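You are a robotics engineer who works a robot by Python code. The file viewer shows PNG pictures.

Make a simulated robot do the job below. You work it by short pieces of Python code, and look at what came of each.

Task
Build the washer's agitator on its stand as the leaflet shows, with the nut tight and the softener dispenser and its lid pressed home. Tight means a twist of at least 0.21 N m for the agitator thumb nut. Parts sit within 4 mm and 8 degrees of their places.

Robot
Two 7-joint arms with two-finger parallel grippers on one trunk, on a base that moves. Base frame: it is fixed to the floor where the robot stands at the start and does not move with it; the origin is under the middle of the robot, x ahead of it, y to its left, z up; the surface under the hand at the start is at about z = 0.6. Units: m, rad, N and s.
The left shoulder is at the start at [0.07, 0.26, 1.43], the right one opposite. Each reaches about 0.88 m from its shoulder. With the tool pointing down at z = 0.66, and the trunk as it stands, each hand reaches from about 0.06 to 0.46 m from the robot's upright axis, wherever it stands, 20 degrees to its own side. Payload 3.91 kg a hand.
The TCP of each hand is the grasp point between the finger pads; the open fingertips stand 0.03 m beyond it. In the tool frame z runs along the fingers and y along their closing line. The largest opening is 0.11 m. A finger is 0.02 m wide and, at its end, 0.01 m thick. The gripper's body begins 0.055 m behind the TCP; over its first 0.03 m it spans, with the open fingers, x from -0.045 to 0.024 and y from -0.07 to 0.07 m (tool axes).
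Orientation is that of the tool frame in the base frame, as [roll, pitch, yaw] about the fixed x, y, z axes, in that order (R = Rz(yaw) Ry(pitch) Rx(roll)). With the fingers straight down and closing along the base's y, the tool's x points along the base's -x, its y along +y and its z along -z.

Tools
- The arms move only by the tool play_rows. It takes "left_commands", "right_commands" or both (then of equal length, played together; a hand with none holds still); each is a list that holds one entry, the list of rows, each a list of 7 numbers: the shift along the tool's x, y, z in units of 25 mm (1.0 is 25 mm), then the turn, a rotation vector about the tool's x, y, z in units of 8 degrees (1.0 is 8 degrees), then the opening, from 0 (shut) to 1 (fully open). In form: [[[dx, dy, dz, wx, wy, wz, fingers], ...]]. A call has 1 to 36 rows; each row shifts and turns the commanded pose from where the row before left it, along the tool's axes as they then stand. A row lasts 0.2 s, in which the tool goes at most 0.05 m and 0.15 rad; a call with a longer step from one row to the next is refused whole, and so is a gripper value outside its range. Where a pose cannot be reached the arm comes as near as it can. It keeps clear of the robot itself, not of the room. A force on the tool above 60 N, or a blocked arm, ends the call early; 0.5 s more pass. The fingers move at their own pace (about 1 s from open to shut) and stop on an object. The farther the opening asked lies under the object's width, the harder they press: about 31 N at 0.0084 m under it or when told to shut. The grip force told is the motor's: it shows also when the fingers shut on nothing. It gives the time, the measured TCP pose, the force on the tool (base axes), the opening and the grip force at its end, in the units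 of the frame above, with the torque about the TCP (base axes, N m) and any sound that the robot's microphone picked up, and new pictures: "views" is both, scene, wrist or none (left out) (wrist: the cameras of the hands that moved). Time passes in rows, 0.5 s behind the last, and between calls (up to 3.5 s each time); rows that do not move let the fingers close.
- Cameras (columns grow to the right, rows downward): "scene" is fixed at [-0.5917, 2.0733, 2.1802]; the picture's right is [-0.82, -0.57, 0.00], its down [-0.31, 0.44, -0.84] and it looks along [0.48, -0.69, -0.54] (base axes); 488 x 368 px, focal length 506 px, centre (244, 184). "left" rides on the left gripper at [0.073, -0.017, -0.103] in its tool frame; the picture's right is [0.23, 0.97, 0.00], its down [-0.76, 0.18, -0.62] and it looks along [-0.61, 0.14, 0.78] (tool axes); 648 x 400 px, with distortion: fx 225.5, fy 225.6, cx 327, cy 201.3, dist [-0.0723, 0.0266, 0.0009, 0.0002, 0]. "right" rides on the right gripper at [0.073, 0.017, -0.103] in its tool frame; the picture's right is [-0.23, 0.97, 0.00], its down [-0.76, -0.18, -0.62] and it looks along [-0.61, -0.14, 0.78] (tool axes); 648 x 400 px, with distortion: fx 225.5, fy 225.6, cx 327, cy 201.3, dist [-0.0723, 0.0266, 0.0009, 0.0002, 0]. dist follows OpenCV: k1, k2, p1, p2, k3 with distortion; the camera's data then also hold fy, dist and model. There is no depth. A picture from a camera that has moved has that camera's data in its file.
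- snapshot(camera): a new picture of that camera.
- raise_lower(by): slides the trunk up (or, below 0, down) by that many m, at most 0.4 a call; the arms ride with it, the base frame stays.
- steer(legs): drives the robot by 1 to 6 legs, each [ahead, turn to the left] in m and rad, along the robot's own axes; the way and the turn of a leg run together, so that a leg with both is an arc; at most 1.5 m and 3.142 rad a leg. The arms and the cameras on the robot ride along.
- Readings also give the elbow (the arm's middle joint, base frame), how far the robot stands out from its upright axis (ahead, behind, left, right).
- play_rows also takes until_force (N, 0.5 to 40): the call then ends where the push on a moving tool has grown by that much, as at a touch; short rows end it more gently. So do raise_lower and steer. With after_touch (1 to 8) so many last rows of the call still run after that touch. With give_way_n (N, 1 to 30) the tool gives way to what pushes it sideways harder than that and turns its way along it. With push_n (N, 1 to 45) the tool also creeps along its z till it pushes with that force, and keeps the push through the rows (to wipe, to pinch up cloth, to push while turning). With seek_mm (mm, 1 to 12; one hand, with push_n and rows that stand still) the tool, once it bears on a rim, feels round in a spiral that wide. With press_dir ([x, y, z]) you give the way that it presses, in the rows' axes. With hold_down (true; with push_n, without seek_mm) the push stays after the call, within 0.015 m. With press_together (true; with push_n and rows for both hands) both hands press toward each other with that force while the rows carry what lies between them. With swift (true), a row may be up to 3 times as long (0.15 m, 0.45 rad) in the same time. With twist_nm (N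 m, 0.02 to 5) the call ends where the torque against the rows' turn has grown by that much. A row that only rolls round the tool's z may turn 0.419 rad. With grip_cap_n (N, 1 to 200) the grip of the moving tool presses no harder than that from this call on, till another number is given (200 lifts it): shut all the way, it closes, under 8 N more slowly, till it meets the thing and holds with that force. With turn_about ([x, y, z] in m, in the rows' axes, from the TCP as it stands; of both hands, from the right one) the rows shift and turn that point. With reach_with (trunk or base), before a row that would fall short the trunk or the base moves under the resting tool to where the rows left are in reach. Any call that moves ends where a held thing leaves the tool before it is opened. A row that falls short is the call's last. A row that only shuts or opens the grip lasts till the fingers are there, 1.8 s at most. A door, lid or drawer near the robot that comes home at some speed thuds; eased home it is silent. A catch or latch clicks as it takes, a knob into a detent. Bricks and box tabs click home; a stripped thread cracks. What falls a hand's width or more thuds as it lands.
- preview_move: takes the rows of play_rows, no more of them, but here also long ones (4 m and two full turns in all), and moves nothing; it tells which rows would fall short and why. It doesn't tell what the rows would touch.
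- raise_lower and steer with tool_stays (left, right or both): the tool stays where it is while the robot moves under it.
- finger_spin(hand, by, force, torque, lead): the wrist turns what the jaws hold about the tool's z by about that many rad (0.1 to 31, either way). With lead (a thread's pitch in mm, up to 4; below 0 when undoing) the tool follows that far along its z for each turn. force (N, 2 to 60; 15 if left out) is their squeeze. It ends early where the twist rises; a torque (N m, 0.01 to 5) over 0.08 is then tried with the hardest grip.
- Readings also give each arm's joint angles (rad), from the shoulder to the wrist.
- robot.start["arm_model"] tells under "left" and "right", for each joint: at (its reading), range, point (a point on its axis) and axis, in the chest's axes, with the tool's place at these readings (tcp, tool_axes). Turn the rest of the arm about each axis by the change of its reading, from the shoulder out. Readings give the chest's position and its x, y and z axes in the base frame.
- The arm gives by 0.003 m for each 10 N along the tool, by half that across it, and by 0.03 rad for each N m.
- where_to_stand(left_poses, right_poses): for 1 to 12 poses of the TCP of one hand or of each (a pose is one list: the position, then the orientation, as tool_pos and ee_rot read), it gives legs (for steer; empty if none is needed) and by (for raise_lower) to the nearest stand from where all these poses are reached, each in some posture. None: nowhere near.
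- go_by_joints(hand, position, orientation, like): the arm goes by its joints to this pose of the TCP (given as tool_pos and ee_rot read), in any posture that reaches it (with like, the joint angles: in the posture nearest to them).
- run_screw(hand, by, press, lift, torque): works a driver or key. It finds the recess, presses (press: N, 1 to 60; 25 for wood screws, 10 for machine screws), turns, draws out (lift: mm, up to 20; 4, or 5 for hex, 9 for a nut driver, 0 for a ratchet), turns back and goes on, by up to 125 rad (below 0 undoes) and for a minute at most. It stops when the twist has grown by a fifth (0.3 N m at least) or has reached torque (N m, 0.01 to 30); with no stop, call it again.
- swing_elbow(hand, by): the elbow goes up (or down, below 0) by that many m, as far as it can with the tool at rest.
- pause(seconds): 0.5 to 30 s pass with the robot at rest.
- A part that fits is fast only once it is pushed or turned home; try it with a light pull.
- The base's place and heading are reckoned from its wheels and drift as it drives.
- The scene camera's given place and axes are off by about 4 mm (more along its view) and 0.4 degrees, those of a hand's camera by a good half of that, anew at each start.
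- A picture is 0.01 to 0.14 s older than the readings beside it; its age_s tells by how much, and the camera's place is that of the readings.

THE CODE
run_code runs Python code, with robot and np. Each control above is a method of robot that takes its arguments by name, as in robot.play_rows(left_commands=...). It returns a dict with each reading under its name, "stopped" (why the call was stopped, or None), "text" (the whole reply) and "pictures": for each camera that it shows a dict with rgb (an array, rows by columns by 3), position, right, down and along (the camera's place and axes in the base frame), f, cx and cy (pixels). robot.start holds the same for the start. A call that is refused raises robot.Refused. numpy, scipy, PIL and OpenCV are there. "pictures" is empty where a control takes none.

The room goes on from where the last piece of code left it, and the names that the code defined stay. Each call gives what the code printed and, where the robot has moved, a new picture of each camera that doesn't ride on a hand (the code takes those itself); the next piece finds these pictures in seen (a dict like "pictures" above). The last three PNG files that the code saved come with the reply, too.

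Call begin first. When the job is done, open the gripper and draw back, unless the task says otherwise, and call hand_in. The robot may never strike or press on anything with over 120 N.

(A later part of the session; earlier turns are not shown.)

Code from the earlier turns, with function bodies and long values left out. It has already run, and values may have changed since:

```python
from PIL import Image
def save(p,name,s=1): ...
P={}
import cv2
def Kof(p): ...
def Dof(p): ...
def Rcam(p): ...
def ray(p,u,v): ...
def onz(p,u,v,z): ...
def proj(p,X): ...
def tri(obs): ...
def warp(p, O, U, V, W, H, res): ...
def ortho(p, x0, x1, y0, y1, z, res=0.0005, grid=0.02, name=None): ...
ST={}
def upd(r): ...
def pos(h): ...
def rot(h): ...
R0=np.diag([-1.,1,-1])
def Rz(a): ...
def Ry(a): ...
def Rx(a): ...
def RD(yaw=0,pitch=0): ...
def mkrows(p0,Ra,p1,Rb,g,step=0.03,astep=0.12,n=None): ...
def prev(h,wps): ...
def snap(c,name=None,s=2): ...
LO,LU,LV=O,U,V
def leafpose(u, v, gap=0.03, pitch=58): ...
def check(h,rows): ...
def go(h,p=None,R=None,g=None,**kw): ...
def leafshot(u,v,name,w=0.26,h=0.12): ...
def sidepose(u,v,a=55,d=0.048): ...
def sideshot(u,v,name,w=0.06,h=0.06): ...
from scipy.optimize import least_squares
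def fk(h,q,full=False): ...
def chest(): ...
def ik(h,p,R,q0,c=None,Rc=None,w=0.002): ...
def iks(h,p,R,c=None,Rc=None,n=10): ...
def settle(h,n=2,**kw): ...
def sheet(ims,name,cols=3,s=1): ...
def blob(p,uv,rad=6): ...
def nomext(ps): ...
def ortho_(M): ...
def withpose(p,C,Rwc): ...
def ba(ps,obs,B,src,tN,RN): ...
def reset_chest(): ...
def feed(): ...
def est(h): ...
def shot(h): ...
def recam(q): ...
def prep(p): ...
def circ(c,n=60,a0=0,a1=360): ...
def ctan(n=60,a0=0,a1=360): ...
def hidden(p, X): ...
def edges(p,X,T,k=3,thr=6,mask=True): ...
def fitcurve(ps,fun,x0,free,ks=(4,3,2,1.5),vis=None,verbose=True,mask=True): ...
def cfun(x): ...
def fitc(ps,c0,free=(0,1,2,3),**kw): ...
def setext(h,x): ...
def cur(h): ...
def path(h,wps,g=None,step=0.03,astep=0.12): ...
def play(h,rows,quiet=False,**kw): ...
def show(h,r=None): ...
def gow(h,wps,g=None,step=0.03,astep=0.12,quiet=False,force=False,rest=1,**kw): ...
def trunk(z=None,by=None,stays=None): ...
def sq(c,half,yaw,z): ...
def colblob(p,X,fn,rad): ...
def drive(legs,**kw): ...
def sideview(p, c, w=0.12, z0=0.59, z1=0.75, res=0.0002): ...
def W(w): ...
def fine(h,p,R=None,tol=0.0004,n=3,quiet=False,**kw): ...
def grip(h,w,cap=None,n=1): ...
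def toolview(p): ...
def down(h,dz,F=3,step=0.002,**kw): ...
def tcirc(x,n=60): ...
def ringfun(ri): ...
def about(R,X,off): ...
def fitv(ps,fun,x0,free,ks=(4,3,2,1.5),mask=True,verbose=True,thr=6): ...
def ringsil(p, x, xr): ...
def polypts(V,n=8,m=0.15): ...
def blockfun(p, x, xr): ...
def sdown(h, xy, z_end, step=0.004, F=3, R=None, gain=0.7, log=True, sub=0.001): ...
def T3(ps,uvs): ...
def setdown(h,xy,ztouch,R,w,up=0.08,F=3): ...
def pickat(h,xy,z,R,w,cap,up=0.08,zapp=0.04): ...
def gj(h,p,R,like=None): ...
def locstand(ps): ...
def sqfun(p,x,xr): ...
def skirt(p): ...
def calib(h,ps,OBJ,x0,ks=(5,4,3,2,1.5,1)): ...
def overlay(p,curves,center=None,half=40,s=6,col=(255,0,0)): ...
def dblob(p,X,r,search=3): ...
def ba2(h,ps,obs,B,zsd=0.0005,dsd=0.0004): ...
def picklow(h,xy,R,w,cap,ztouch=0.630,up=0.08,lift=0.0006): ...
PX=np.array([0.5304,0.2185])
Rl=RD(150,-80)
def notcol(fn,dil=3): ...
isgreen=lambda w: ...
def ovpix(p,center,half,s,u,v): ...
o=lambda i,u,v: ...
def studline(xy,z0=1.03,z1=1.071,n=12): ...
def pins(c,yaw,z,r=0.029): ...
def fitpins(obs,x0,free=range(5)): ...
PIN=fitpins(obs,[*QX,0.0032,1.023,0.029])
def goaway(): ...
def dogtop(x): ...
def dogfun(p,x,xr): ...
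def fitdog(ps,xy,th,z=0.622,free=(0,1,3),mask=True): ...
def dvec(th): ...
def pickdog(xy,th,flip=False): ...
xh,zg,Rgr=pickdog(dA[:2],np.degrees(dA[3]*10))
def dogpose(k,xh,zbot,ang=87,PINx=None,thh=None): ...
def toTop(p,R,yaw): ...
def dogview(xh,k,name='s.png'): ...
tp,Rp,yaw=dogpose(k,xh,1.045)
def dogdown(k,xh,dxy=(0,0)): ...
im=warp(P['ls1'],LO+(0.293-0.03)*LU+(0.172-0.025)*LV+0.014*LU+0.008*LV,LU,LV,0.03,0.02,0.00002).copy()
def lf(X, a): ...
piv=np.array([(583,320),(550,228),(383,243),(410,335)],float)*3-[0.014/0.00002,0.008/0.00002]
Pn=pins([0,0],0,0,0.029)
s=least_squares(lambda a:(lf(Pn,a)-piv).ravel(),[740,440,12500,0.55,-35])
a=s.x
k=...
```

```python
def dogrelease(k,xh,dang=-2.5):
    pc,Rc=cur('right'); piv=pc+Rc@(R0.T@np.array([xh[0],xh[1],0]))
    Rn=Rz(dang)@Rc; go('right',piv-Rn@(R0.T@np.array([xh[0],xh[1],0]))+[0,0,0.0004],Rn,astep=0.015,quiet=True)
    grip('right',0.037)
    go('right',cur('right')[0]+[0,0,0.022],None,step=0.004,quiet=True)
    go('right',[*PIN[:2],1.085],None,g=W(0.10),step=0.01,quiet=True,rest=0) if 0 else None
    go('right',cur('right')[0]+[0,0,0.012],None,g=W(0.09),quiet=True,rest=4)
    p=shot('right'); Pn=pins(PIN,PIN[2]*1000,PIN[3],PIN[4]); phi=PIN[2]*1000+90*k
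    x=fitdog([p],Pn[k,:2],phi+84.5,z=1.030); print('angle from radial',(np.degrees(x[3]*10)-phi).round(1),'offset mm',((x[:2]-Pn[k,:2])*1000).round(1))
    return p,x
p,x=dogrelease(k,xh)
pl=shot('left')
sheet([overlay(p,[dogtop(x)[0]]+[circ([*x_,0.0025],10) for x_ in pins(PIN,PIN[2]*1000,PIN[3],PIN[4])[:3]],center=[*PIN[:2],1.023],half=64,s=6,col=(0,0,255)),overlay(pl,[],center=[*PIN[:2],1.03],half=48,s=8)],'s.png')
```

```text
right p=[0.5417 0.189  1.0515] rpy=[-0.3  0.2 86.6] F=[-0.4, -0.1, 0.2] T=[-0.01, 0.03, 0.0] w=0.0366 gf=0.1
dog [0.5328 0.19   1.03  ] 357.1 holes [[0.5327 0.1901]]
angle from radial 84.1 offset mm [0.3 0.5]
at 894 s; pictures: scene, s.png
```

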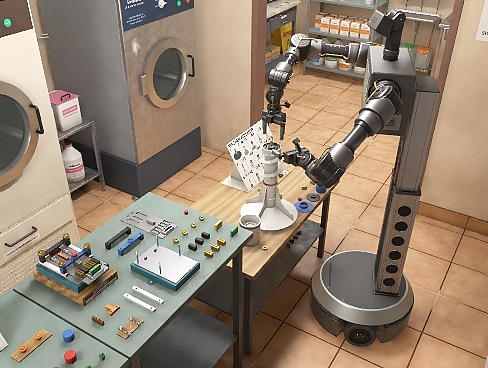

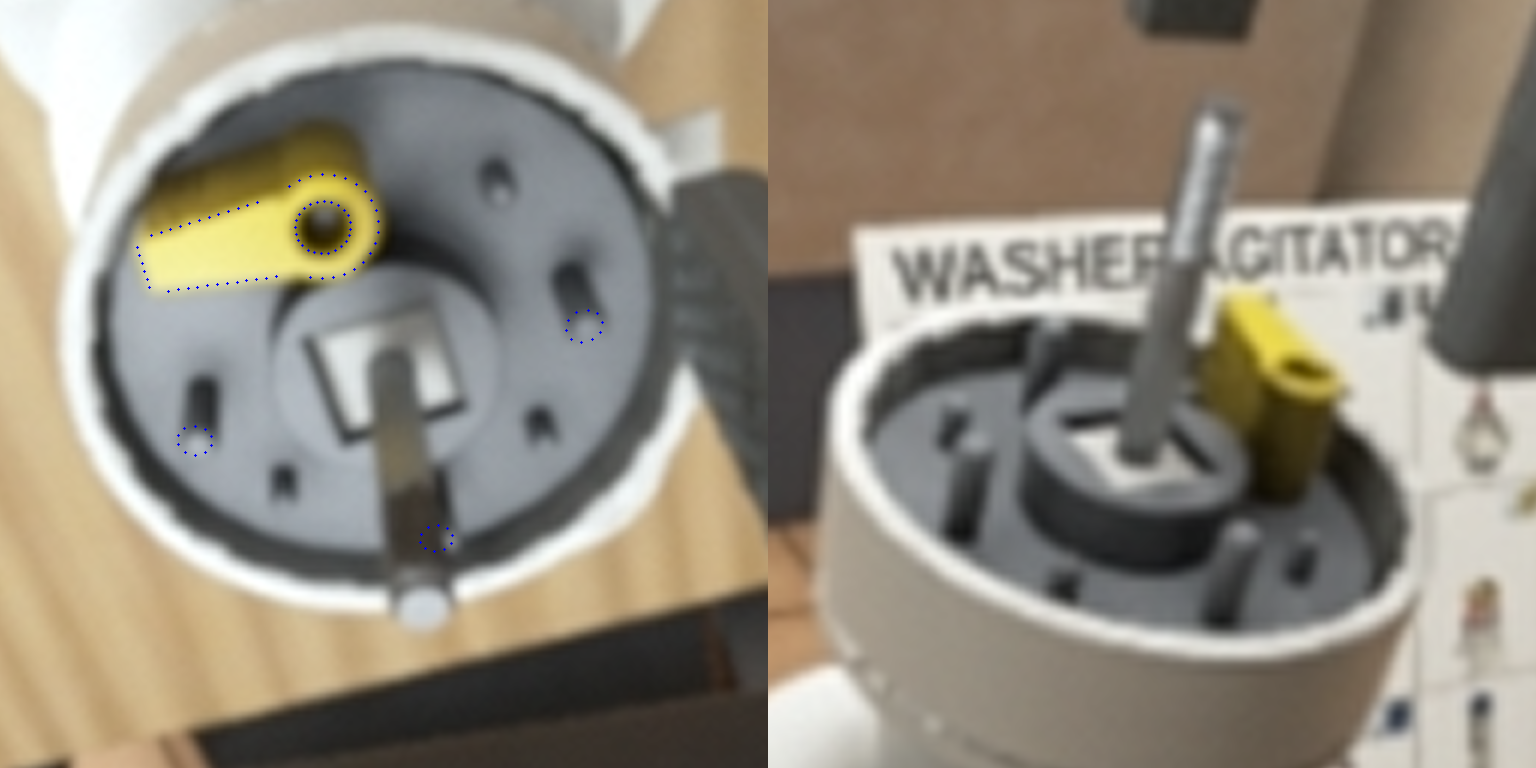

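```python
tp2,Rp2,yaw2=dogpose(2,xh,1.008)
prev('right',[([*PX,1.15],RD(180)),([*PX,1.15],RD(270)),([*tp2[:2],1.15],Rp2),(tp2,Rp2),(tp2,Rz(-3)@Rp2)])
def curyaw(h='right'): return np.degrees(np.arctan2(*(cur(h)[1]@R0.T)[1::-1,0]))%360
def fromTop(xy,yaw,cz=1.26,y0=None):
    y0=curyaw() if y0 is None else y0
    c=cur('right')[0]
    gow('right',[([c[0],c[1],1.14],None),([0.56,0.0,1.12],RD(y0+(yaw-y0)/2)),([min(xy[0],0.6),min(xy[1],-0.04),0.92],RD(yaw))],quiet=True)
    go('left',[0.33,0.36,1.10],None,quiet=True)
    trunk(cz,stays='right')
    go('right',[xy[0],xy[1],0.73],RD(yaw),g=1.0,quiet=True,rest=3)
fromTop([0.50,-0.13],120)
p=shot('right')
dB=fitdog([p],[0.4964,-0.12],30); dC=fitdog([p],[0.485,-0.1931],-12)
Image.fromarray(overlay(p,[dogtop(dB)[0],dogtop(dC)[0]],half=80,s=6,col=(0,0,255))).save('s.png')
```

```text
every row is in reach
chest z 1.262
dog [ 0.4958 -0.1198  0.622 ] 33.1 holes [[ 0.4958 -0.1199]]
dog [ 0.4842 -0.1929  0.622 ] -8.9 holes [[ 0.4845 -0.193 ]]
at 904 s; pictures: scene, s.png
```

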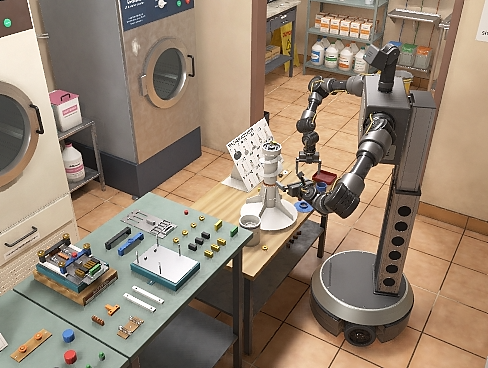

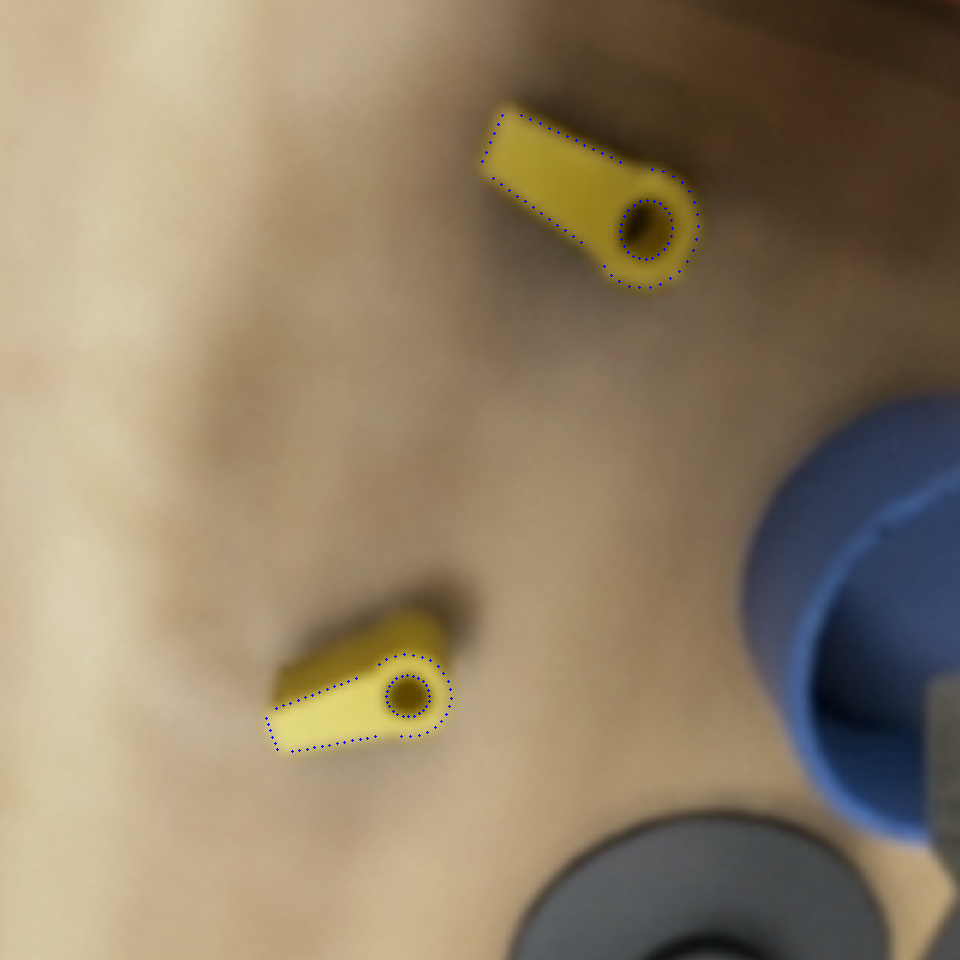

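```python
def pickdog(xy,th,flip=False):
    yaw=th+(270 if flip else 90); Rg=RD(yaw); t=np.array(xy)+0.0083*dvec(th)
    go('right',[*t,0.69],Rg,g=W(0.05),quiet=True,rest=3)
    fine('right',[*t,0.668],Rg,tol=0.0008,quiet=True)
    p=shot('right'); x=fitdog([p],xy,th,mask=False)
    assert np.linalg.norm(x[:2]-xy)<0.003, 'dog moved'
    xy=(x[:2]+xy)/2; th2=(np.degrees(x[3]*10)+th)/2; Rg=RD(yaw+th2-th); t=xy+0.0083*dvec(th2)
    grip('right',0.042,cap=15)
    r=go('right',[*t,0.646],Rg,step=0.003,until_force=2.5,rest=0,quiet=True); assert not r['stopped']
    fine('right',[*t,0.6425],Rg,tol=0.0005)
    grip('right',0,cap=15); zg=est('right')[0][2]; Rgr=est('right')[1]
    go('right',cur('right')[0]+[0,0,0.08],None,step=0.012,rest=2)
    pt=toolview(shot('right')); s=-1 if flip else 1
    xh=fitdog([pt],[0,s*0.0083],-90*s,z=0.622-zg,mask=False)
    sheet([overlay(p,[dogtop(x)[0]],half=35,s=10,col=(0,0,255)),overlay(pt,[dogtop(xh)[0]],half=35,s=10,col=(0,0,255))],'h.png')
    return xh,zg,Rgr
def toTop(p,R,yaw):
    c=cur('right')[0]; y0=curyaw()
    go('right',[min(c[0],0.60),min(c[1],-0.03),0.85],None,quiet=True)
    trunk(1.40)
    go('left',about(Rl,[*PX,1.045],[0,0,0.16]),Rl,quiet=True)
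    gow('right',[([0.56,-0.02,1.15],RD(y0+(yaw-y0)*0.33)),([0.56,0.05,1.15],RD(y0+(yaw-y0)*0.67)),([p[0],p[1],1.15],R)],quiet=True)
xh,zg,Rgr=pickdog(dB[:2],np.degrees(dB[3]*10))
k=2; tp,Rp,yaw=dogpose(k,xh,1.045); print(tp,yaw)
toTop(tp,Rp,yaw if yaw>20 else yaw+360)
fine('right',tp,Rp,step=0.015)
pr,pl,hb=dogview(xh,k)
```

```text
dog [ 0.4965 -0.1197  0.622 ] 33.2 holes []
right p=[ 0.5026 -0.1146  0.6679] rpy=[ -0.1   0.1 123.1] F=[-0.5, 0.1, -0.3] T=[0.0, -0.02, 0.01] w=0.0420 gf=0.0
right p=[ 0.5037 -0.1163  0.6423] rpy=[  0.1  -0.2 123.1] F=[0.5, -0.1, 0.3] T=[-0.03, 0.02, 0.04] w=0.0420 gf=0.0
right p=[ 0.5039 -0.116   0.6422] rpy=[  0.2  -0.2 123.1] F=[-0.1, 0.5, -0.4] T=[0.0, -0.01, 0.0] w=0.0301 gf=14.8
right p=[ 0.5041 -0.1161  0.7214] rpy=[  0.1  -0.2 123.1] F=[0.4, 1.1, -0.1] T=[-0.01, -0.03, 0.01] w=0.0301 gf=14.7
dog [ 0.0012  0.0084 -0.0202] -91.4 holes []
[0.5009 0.2084 1.0872] 358.98054167870714
chest z 1.3989
right p=[0.5007 0.2088 1.0869] rpy=[-0.2  0.  -0.9] F=[0.2, 0.2, -0.3] T=[0.0, -0.04, 0.03] w=0.0301 gf=14.6
hole bottom [0.5022 0.2171 1.0444] pin [0.5023 0.2168 1.0231] diff mm [-0.1  0.4 21.3]
at 931 s; pictures: scene, h.png, s.png
```

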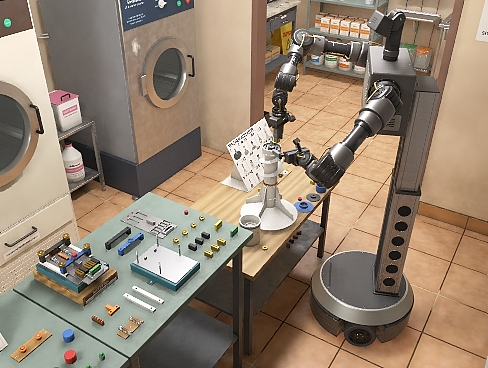

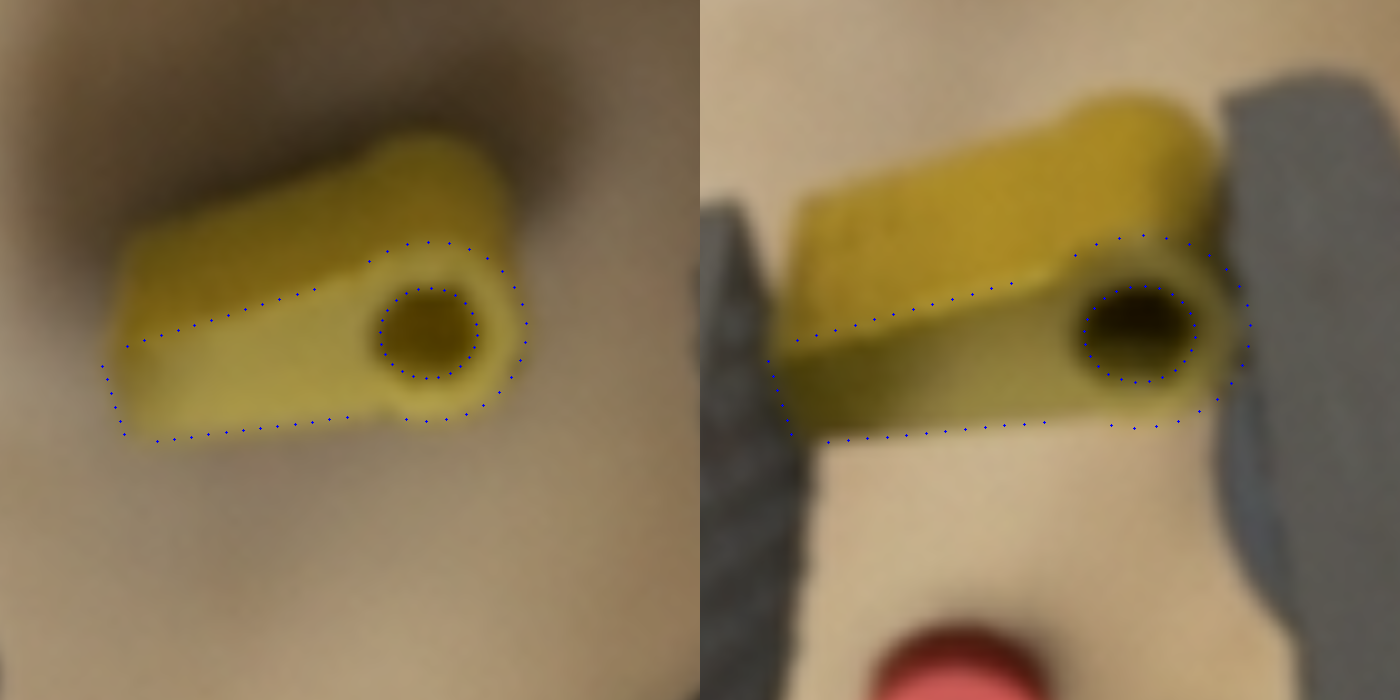

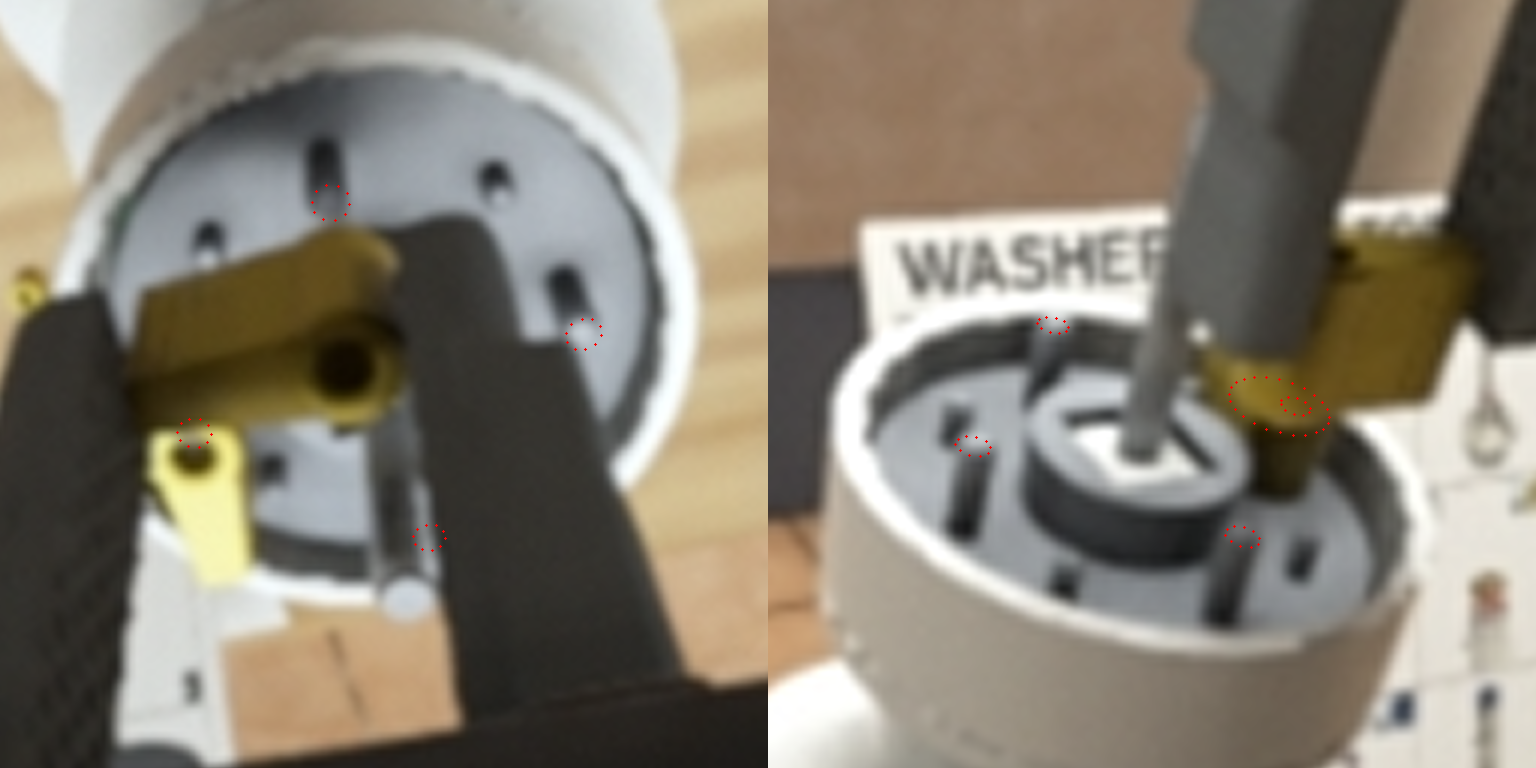

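```python
pr,pl,hb=dogdown(k,xh,(-0.0006,-0.0007))
if hb[2]<1.0105:
    p,x=dogrelease(k,xh,-2.0)
    Image.fromarray(overlay(p,[dogtop(x)[0]],center=[*PIN[:2],1.023],half=64,s=6,col=(0,0,255))).save('h.png')
```

```text
right p=[0.5002 0.2077 1.0684] rpy=[ 0.2 -0.1 -1.1] F=[-0.9, 0.1, 0.4] T=[0.01, 0.0, -0.02] w=0.0301 gf=15.1
right p=[0.5003 0.2067 1.0605] rpy=[ 0.1 -0.1 -1.1] F=[-0.4, -0.2, -0.1] T=[0.0, 0.03, 0.0] w=0.0301 gf=14.2
right p=[0.5005 0.208  1.05  ] rpy=[ 0.2 -0.1 -1.2] F=[-0.5, 0.0, 1.3] T=[0.04, 0.03, 0.03] w=0.0301 gf=14.6 STOP:stopped in row 12 (right hand): the force on the tool changed by as much as was asked; the commanded pose now lies on the row's line, as far along as the tool got | stopped in row 12 (right hand): the force on the tool changed by as much as was asked; the commanded pose now lies on the row's line, as far along as the tool got
hole bottom [0.5021 0.2165 1.0078] pin [0.5023 0.2168 1.0231] diff mm [ -0.1  -0.3 -15.3]
right p=[0.5003 0.2075 1.0493] rpy=[ 0.1 -0.1 -2.9] F=[-0.7, 0.5, -0.2] T=[0.02, 0.03, 0.02] w=0.0368 gf=0.0
dog [0.5004 0.2169 1.03  ] 268.6 holes [[0.5005 0.2169]]
angle from radial 85.6 offset mm [-1.8  0.1]
at 945 s; pictures: scene, s.png, h.png
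```

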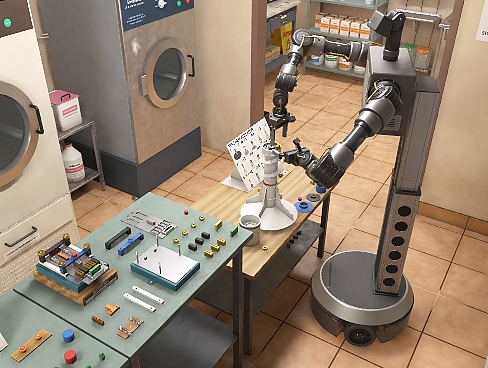

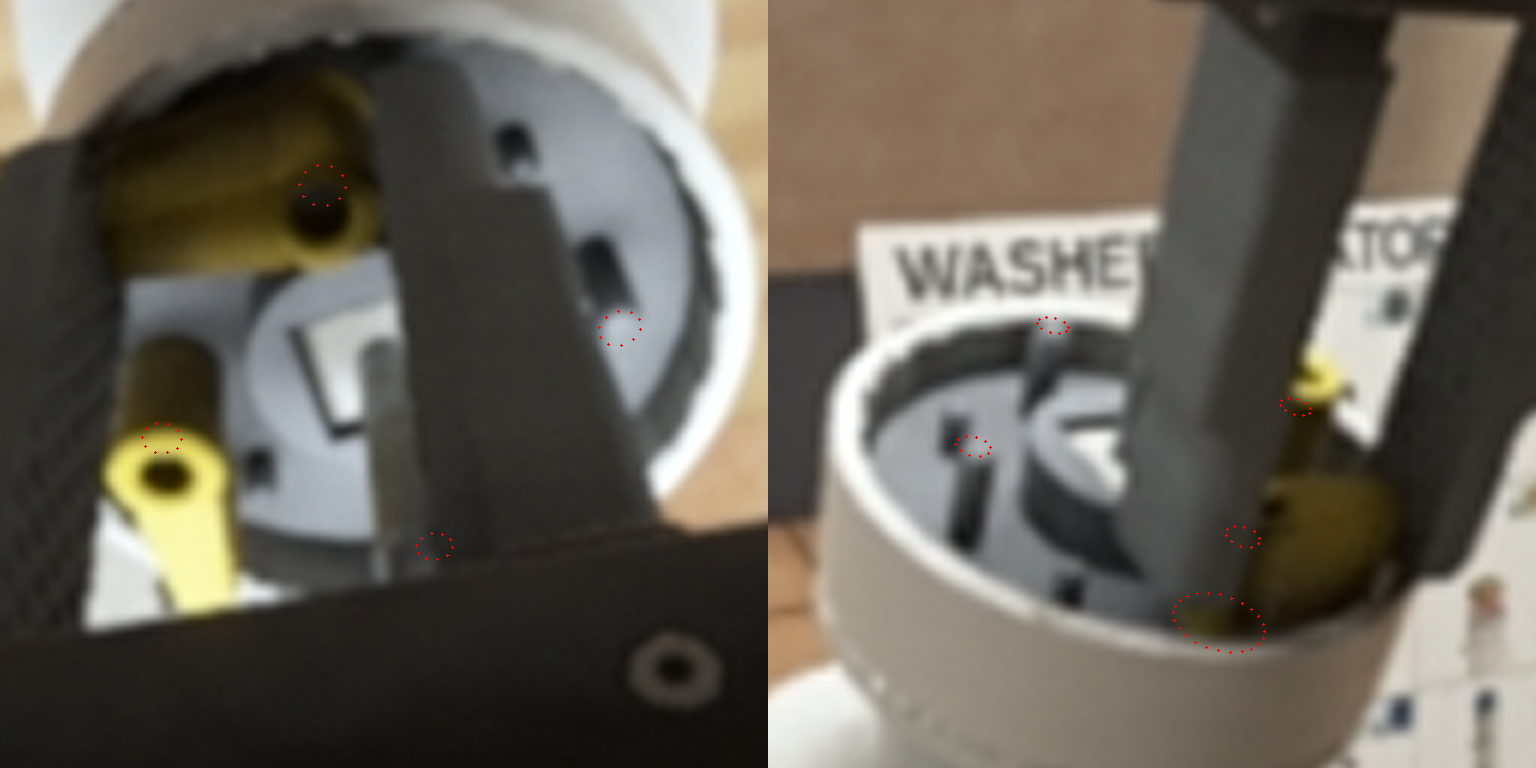

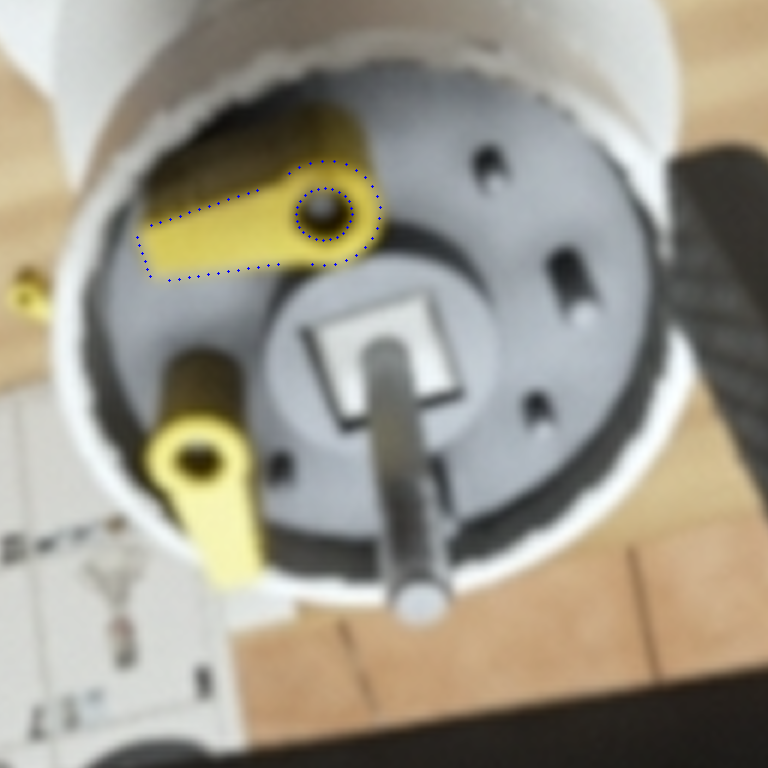

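```python
print(curyaw())
fromTop(dC[:2]+[0.01,0.0],81,y0=357)
p=shot('right'); dC=fitdog([p],dC[:2],-8.9)
xh,zg,Rgr=pickdog(dC[:2],np.degrees(dC[3]*10))
k=1; tp,Rp,yaw=dogpose(k,xh,1.045); print(tp,yaw)
toTop(tp,Rp,yaw)
fine('right',tp,Rp,step=0.015)
pr,pl,hb=dogview(xh,k)
```

```text
357.09434804265715
chest z 1.2639
dog [ 0.4844 -0.1927  0.622 ] -10.0 holes [[ 0.4841 -0.1928]]
dog [ 0.4844 -0.1916  0.622 ] -8.7 holes []
right p=[ 0.4931 -0.1937  0.6683] rpy=[ 0.1  0.  80.1] F=[0.4, 0.0, -0.5] T=[0.01, -0.04, 0.0] w=0.0414 gf=0.1
right p=[ 0.4924 -0.1944  0.642 ] rpy=[ 0.1  0.1 81. ] F=[0.4, 0.0, 0.4] T=[-0.02, 0.0, -0.02] w=0.0414 gf=0.0
right p=[ 0.4924 -0.1939  0.6418] rpy=[ 0.1  0.1 81. ] F=[-0.4, 0.1, 1.4] T=[0.04, 0.01, 0.04] w=0.0300 gf=15.3
right p=[ 0.4936 -0.1945  0.7212] rpy=[ 0.1  0.1 81. ] F=[0.7, -0.3, -0.7] T=[0.02, 0.01, 0.03] w=0.0300 gf=15.6
dog [ 0.0002  0.0081 -0.0198] -89.9 holes []
[0.5215 0.2474 1.0868] 268.98054167870714
chest z 1.4005
right p=[0.5214 0.2474 1.0862] rpy=[ -0.    0.1 -91. ] F=[0.2, 0.7, -0.1] T=[-0.01, 0.02, -0.01] w=0.0300 gf=15.1
hole bottom [0.5299 0.247  1.0445] pin [0.5295 0.247  1.0231] diff mm [ 0.4 -0.  21.4]
at 987 s; pictures: scene, h.png, s.png
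```

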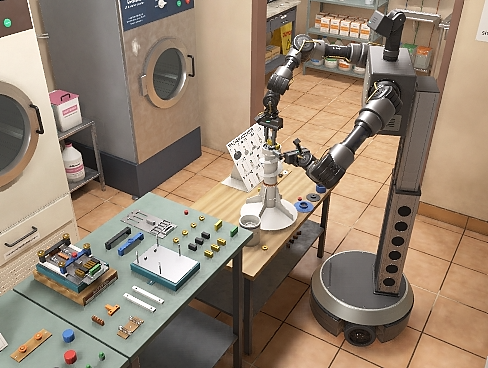

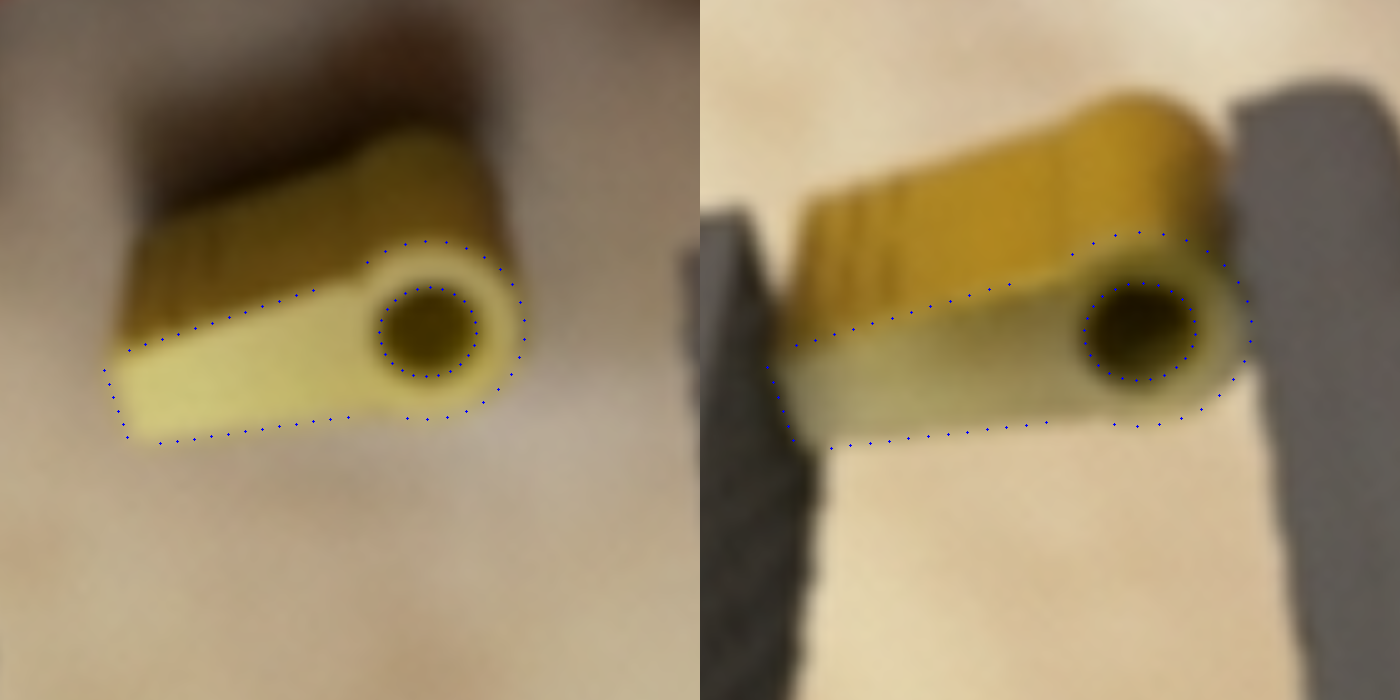

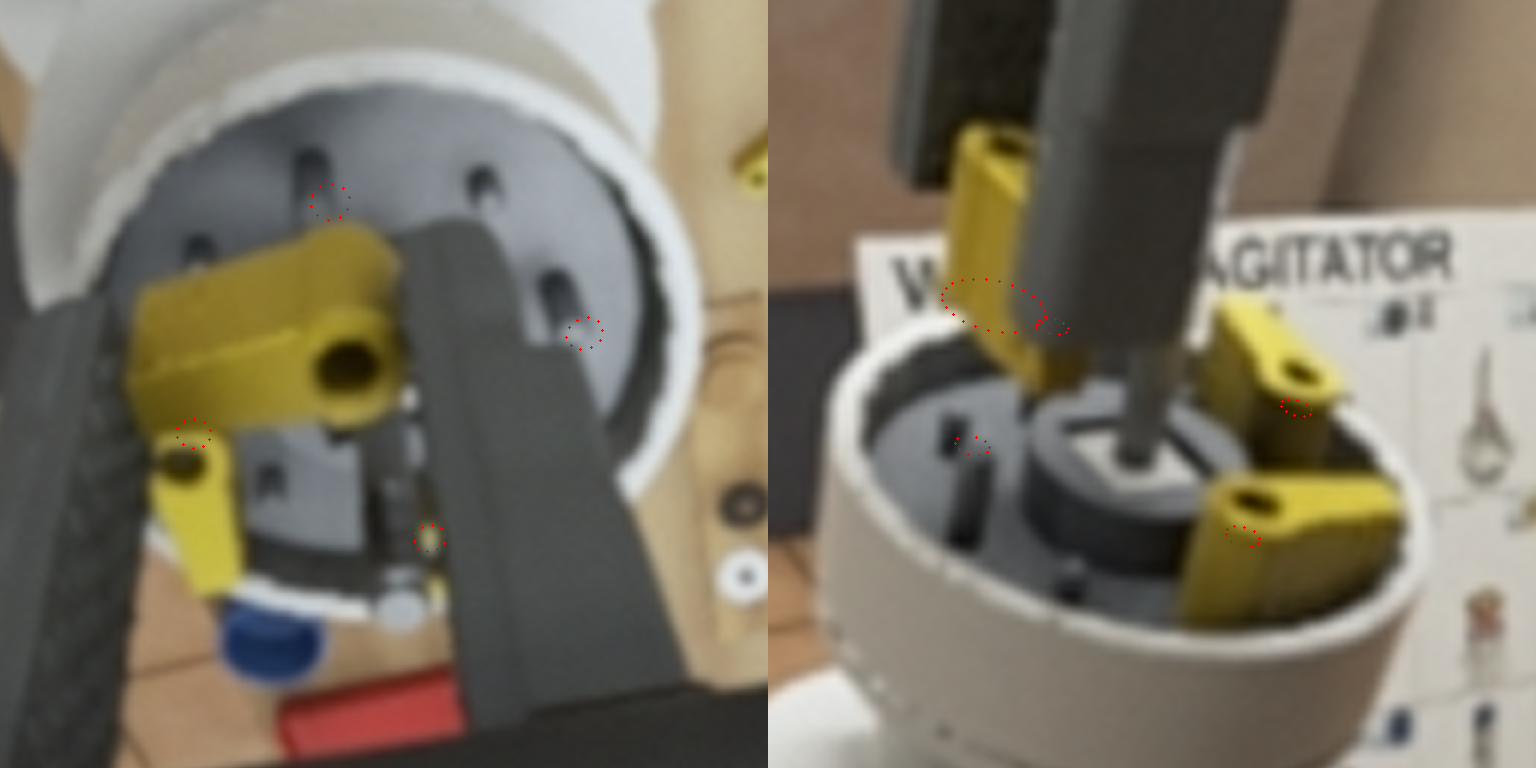

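```python
PIN0=PIN.copy(); PIN[0]-=0.0022; PIN[1]-=0.0004
tp,Rp,yaw=dogpose(k,xh,1.045)
fine('right',tp,Rp,tol=0.0003)
pr,pl,hb=dogview(xh,k)
```

```text
right p=[0.5193 0.2473 1.0868] rpy=[  0.    0.1 -91. ] F=[1.2, -0.8, -0.7] T=[0.02, 0.02, -0.01] w=0.0300 gf=14.8
hole bottom [0.5278 0.247  1.0448] pin [0.5273 0.2466 1.0231] diff mm [ 0.5  0.3 21.7]
at 988 s; pictures: scene, s.png
```

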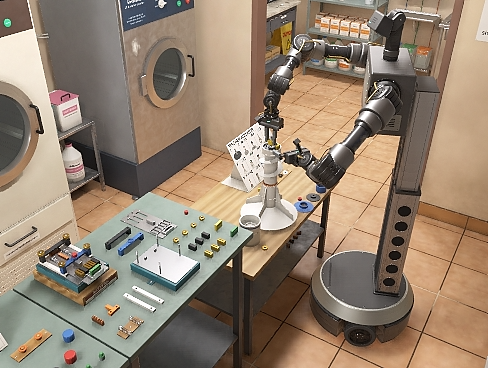

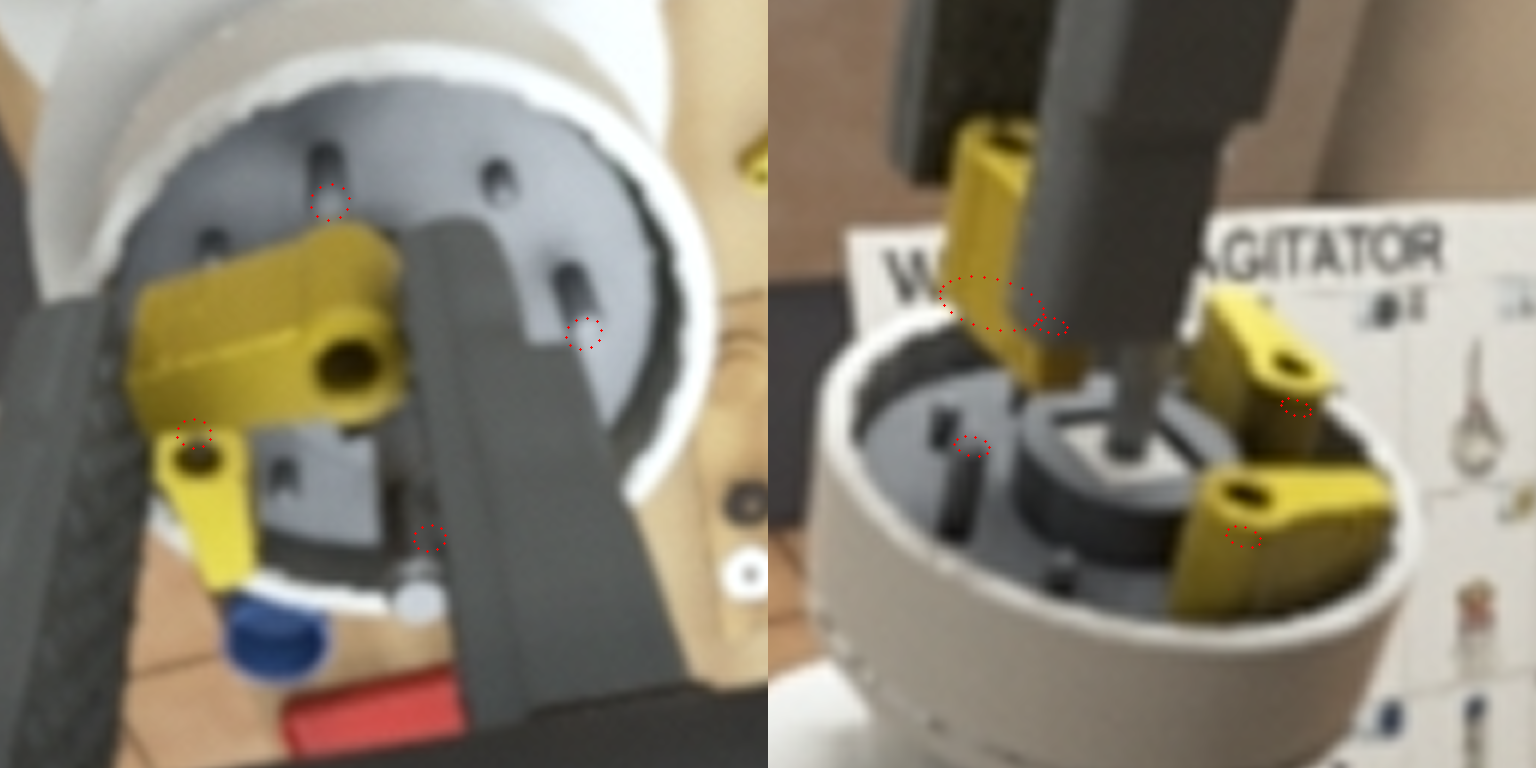

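```python
pr,pl,hb=dogdown(k,xh,(-0.0003,0.0))
if hb[2]<1.0105:
    p,x=dogrelease(k,xh,-2.0)
    Image.fromarray(overlay(p,[dogtop(x)[0]],center=[*PIN[:2],1.023],half=64,s=6,col=(0,0,255))).save('h.png')
```

```text
right p=[0.5198 0.2475 1.0689] rpy=[  0.    0.1 -91. ] F=[0.5, 0.1, -0.4] T=[-0.01, -0.01, -0.02] w=0.0300 gf=15.2
right p=[0.5194 0.2483 1.0585] rpy=[  0.    0.1 -91. ] F=[0.2, 0.2, -0.4] T=[0.0, -0.02, -0.02] w=0.0300 gf=15.1
right p=[0.5201 0.2474 1.0502] rpy=[  0.1   0.  -91.1] F=[-0.3, -1.0, 0.9] T=[0.0, 0.01, -0.01] w=0.0300 gf=15.1 STOP:stopped in row 13 (right hand): the force on the tool changed by as much as was asked; the commanded pose now lies on the row's line, as far along as the tool got | stopped in row 13 (right hand): the force on the tool changed by as much as was asked; the commanded pose now lies on the row's line, as far along as the tool got
hole bottom [0.5284 0.247  1.0082] pin [0.5273 0.2466 1.0231] diff mm [  1.1   0.4 -14.9]
right p=[0.5193 0.2481 1.0515] rpy=[ -0.   -0.  -92.9] F=[0.0, 0.6, 0.2] T=[0.04, -0.01, 0.03] w=0.0366 gf=0.0
dog [0.5279 0.2463 1.03  ] 177.6 holes [[0.5279 0.2462]]
angle from radial 84.7 offset mm [ 0.5 -0.3]
at 1002 s; pictures: scene, s.png, h.png
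```

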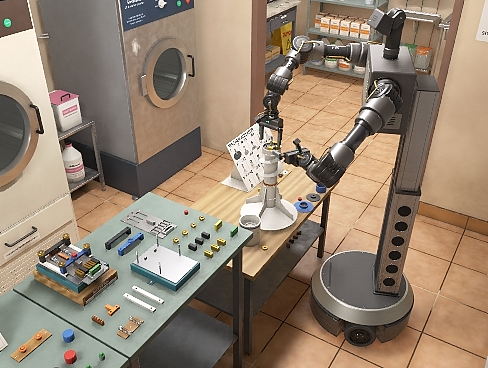

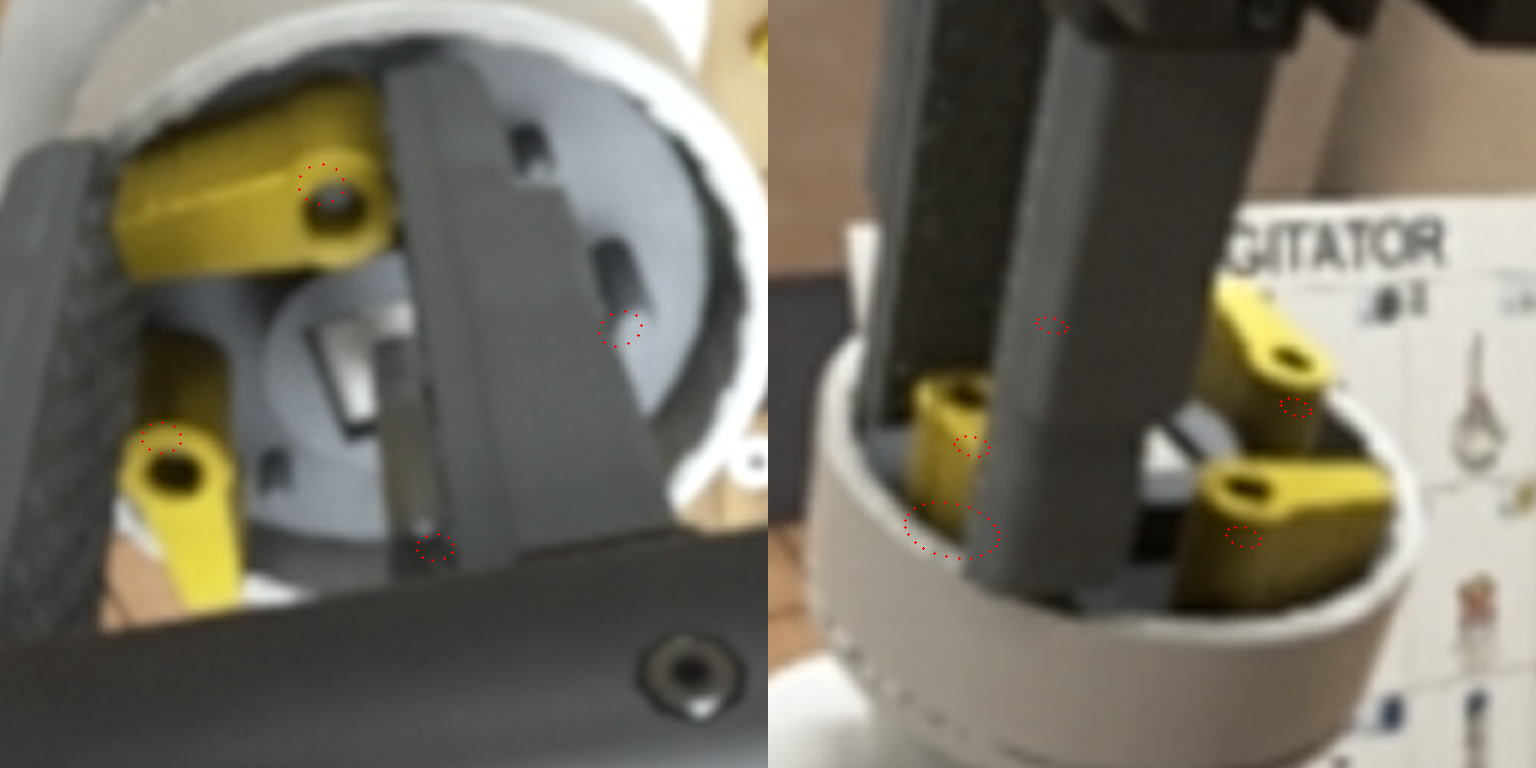

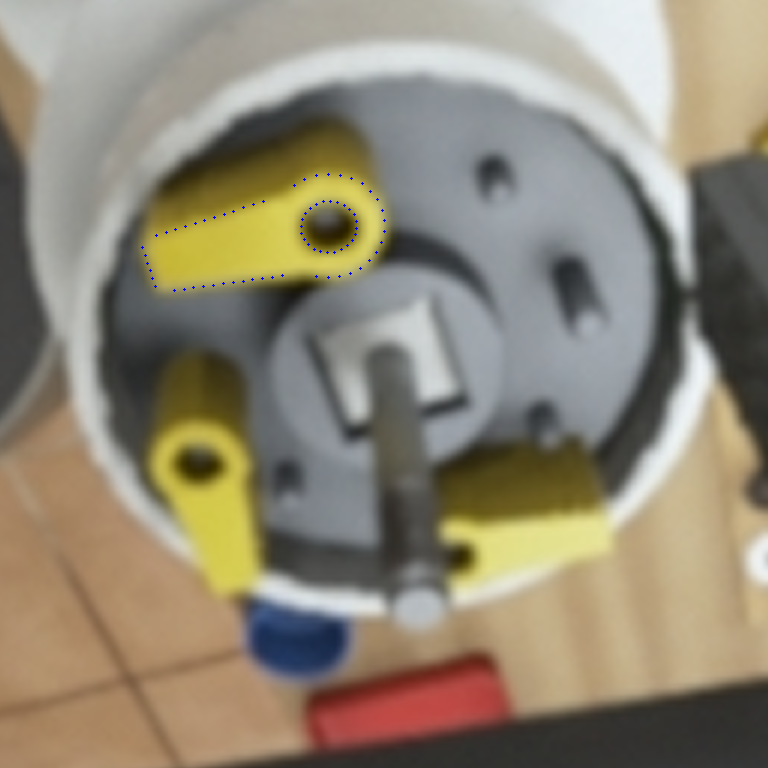

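```python
fromTop([0.66,0.0],117,cz=1.19,y0=267)
go('right',[0.69,0.035,0.71],RD(117),quiet=True,rest=2)
p=shot('right'); dD=fitdog([p],[0.6905,0.0405],27); print(ST['right_elbow'])
Image.fromarray(overlay(p,[dogtop(dD)[0]],half=120,s=4,col=(0,0,255))).save('s.png')
```

```text
chest z 1.1903
dog [0.6899 0.0403 0.622 ] 25.8 holes [[0.6897 0.0401]]
[0.5741, -0.1328, 1.0945]
at 1016 s; pictures: scene, s.png
```

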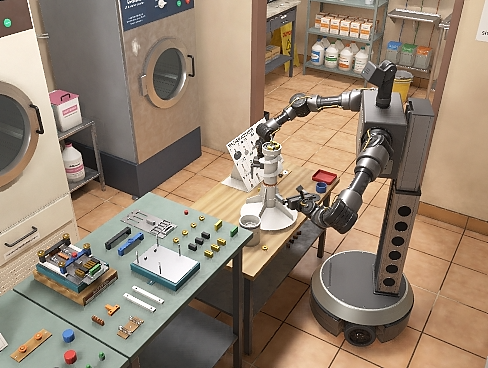

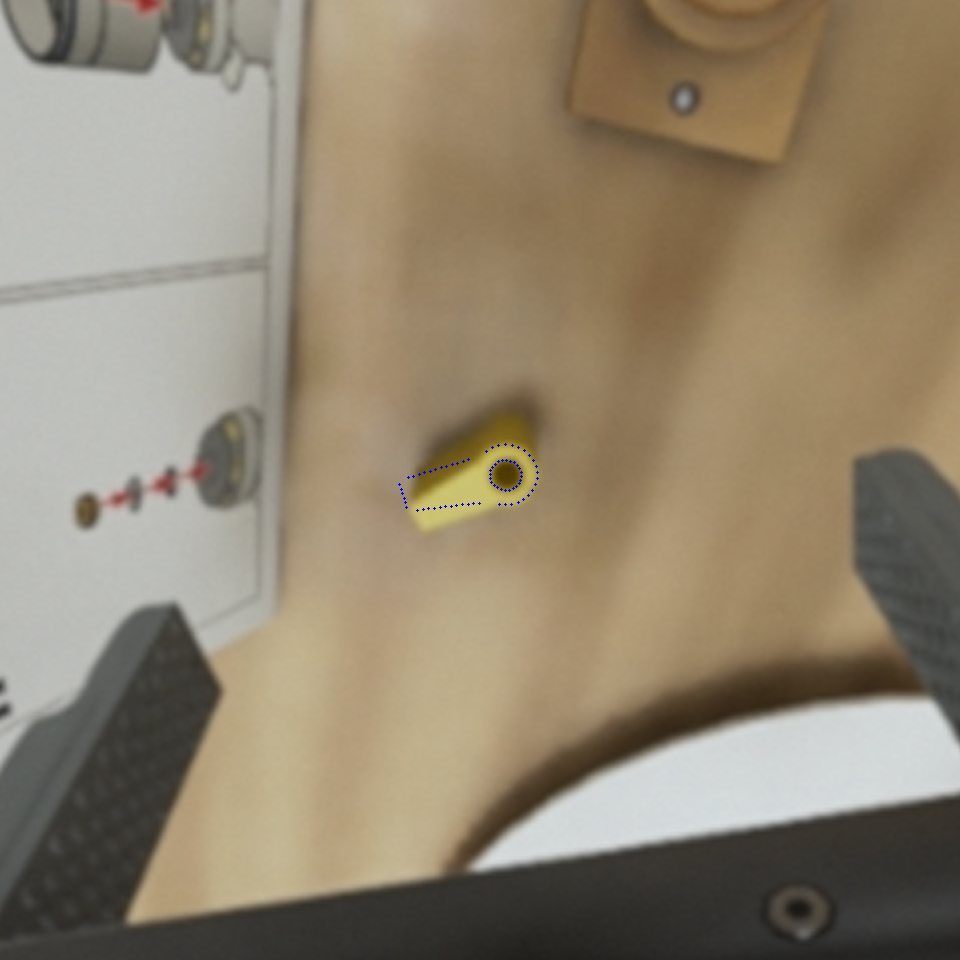

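```python
dD=fitdog([p],dD[:2],37)
assert 33<np.degrees(dD[3]*10)<42
xh,zg,Rgr=pickdog(dD[:2],np.degrees(dD[3]*10))
k=0; tp,Rp,yaw=dogpose(k,xh,1.045); print(tp,yaw)
go('right',[0.66,0.0,0.80],None,quiet=True)
toTop(tp,Rp,yaw)
fine('right',tp,Rp,step=0.015)
pr,pl,hb=dogview(xh,k)
```

```text
dog [0.6897 0.0402 0.622 ] 40.2 holes [[0.6897 0.0401]]
dog [0.69   0.0408 0.622 ] 41.1 holes []
right p=[0.6971 0.0451 0.6688] rpy=[  0.1  -0.3 130.3] F=[0.2, -0.1, -0.6] T=[0.0, 0.03, -0.03] w=0.0419 gf=0.0
right p=[0.6955 0.0461 0.6424] rpy=[  0.3   0.2 130.2] F=[-0.2, 0.7, -0.7] T=[-0.01, 0.03, -0.01] w=0.0419 gf=0.0
right p=[0.6961 0.0468 0.6424] rpy=[  0.2   0.1 130.2] F=[0.2, 0.0, 1.1] T=[-0.01, 0.01, 0.03] w=0.0297 gf=14.9
right p=[0.6951 0.0467 0.7223] rpy=[  0.2   0.2 130.2] F=[-0.5, 0.9, 0.4] T=[-0.01, -0.01, -0.03] w=0.0297 gf=14.8
dog [ 0.0008  0.008  -0.0204] -88.6 holes []
[0.5586 0.2273 1.0874] 178.98054167870714
chest z 1.4005
right p=[0.5585 0.2277 1.0878] rpy=[ -0.   -0.4 179.1] F=[1.0, 0.3, 1.2] T=[0.02, -0.01, 0.01] w=0.0297 gf=14.5
hole bottom [0.5576 0.2196 1.0452] pin [0.5576 0.2194 1.0231] diff mm [ 0.   0.3 22.1]
at 1042 s; pictures: scene, h.png, s.png
```

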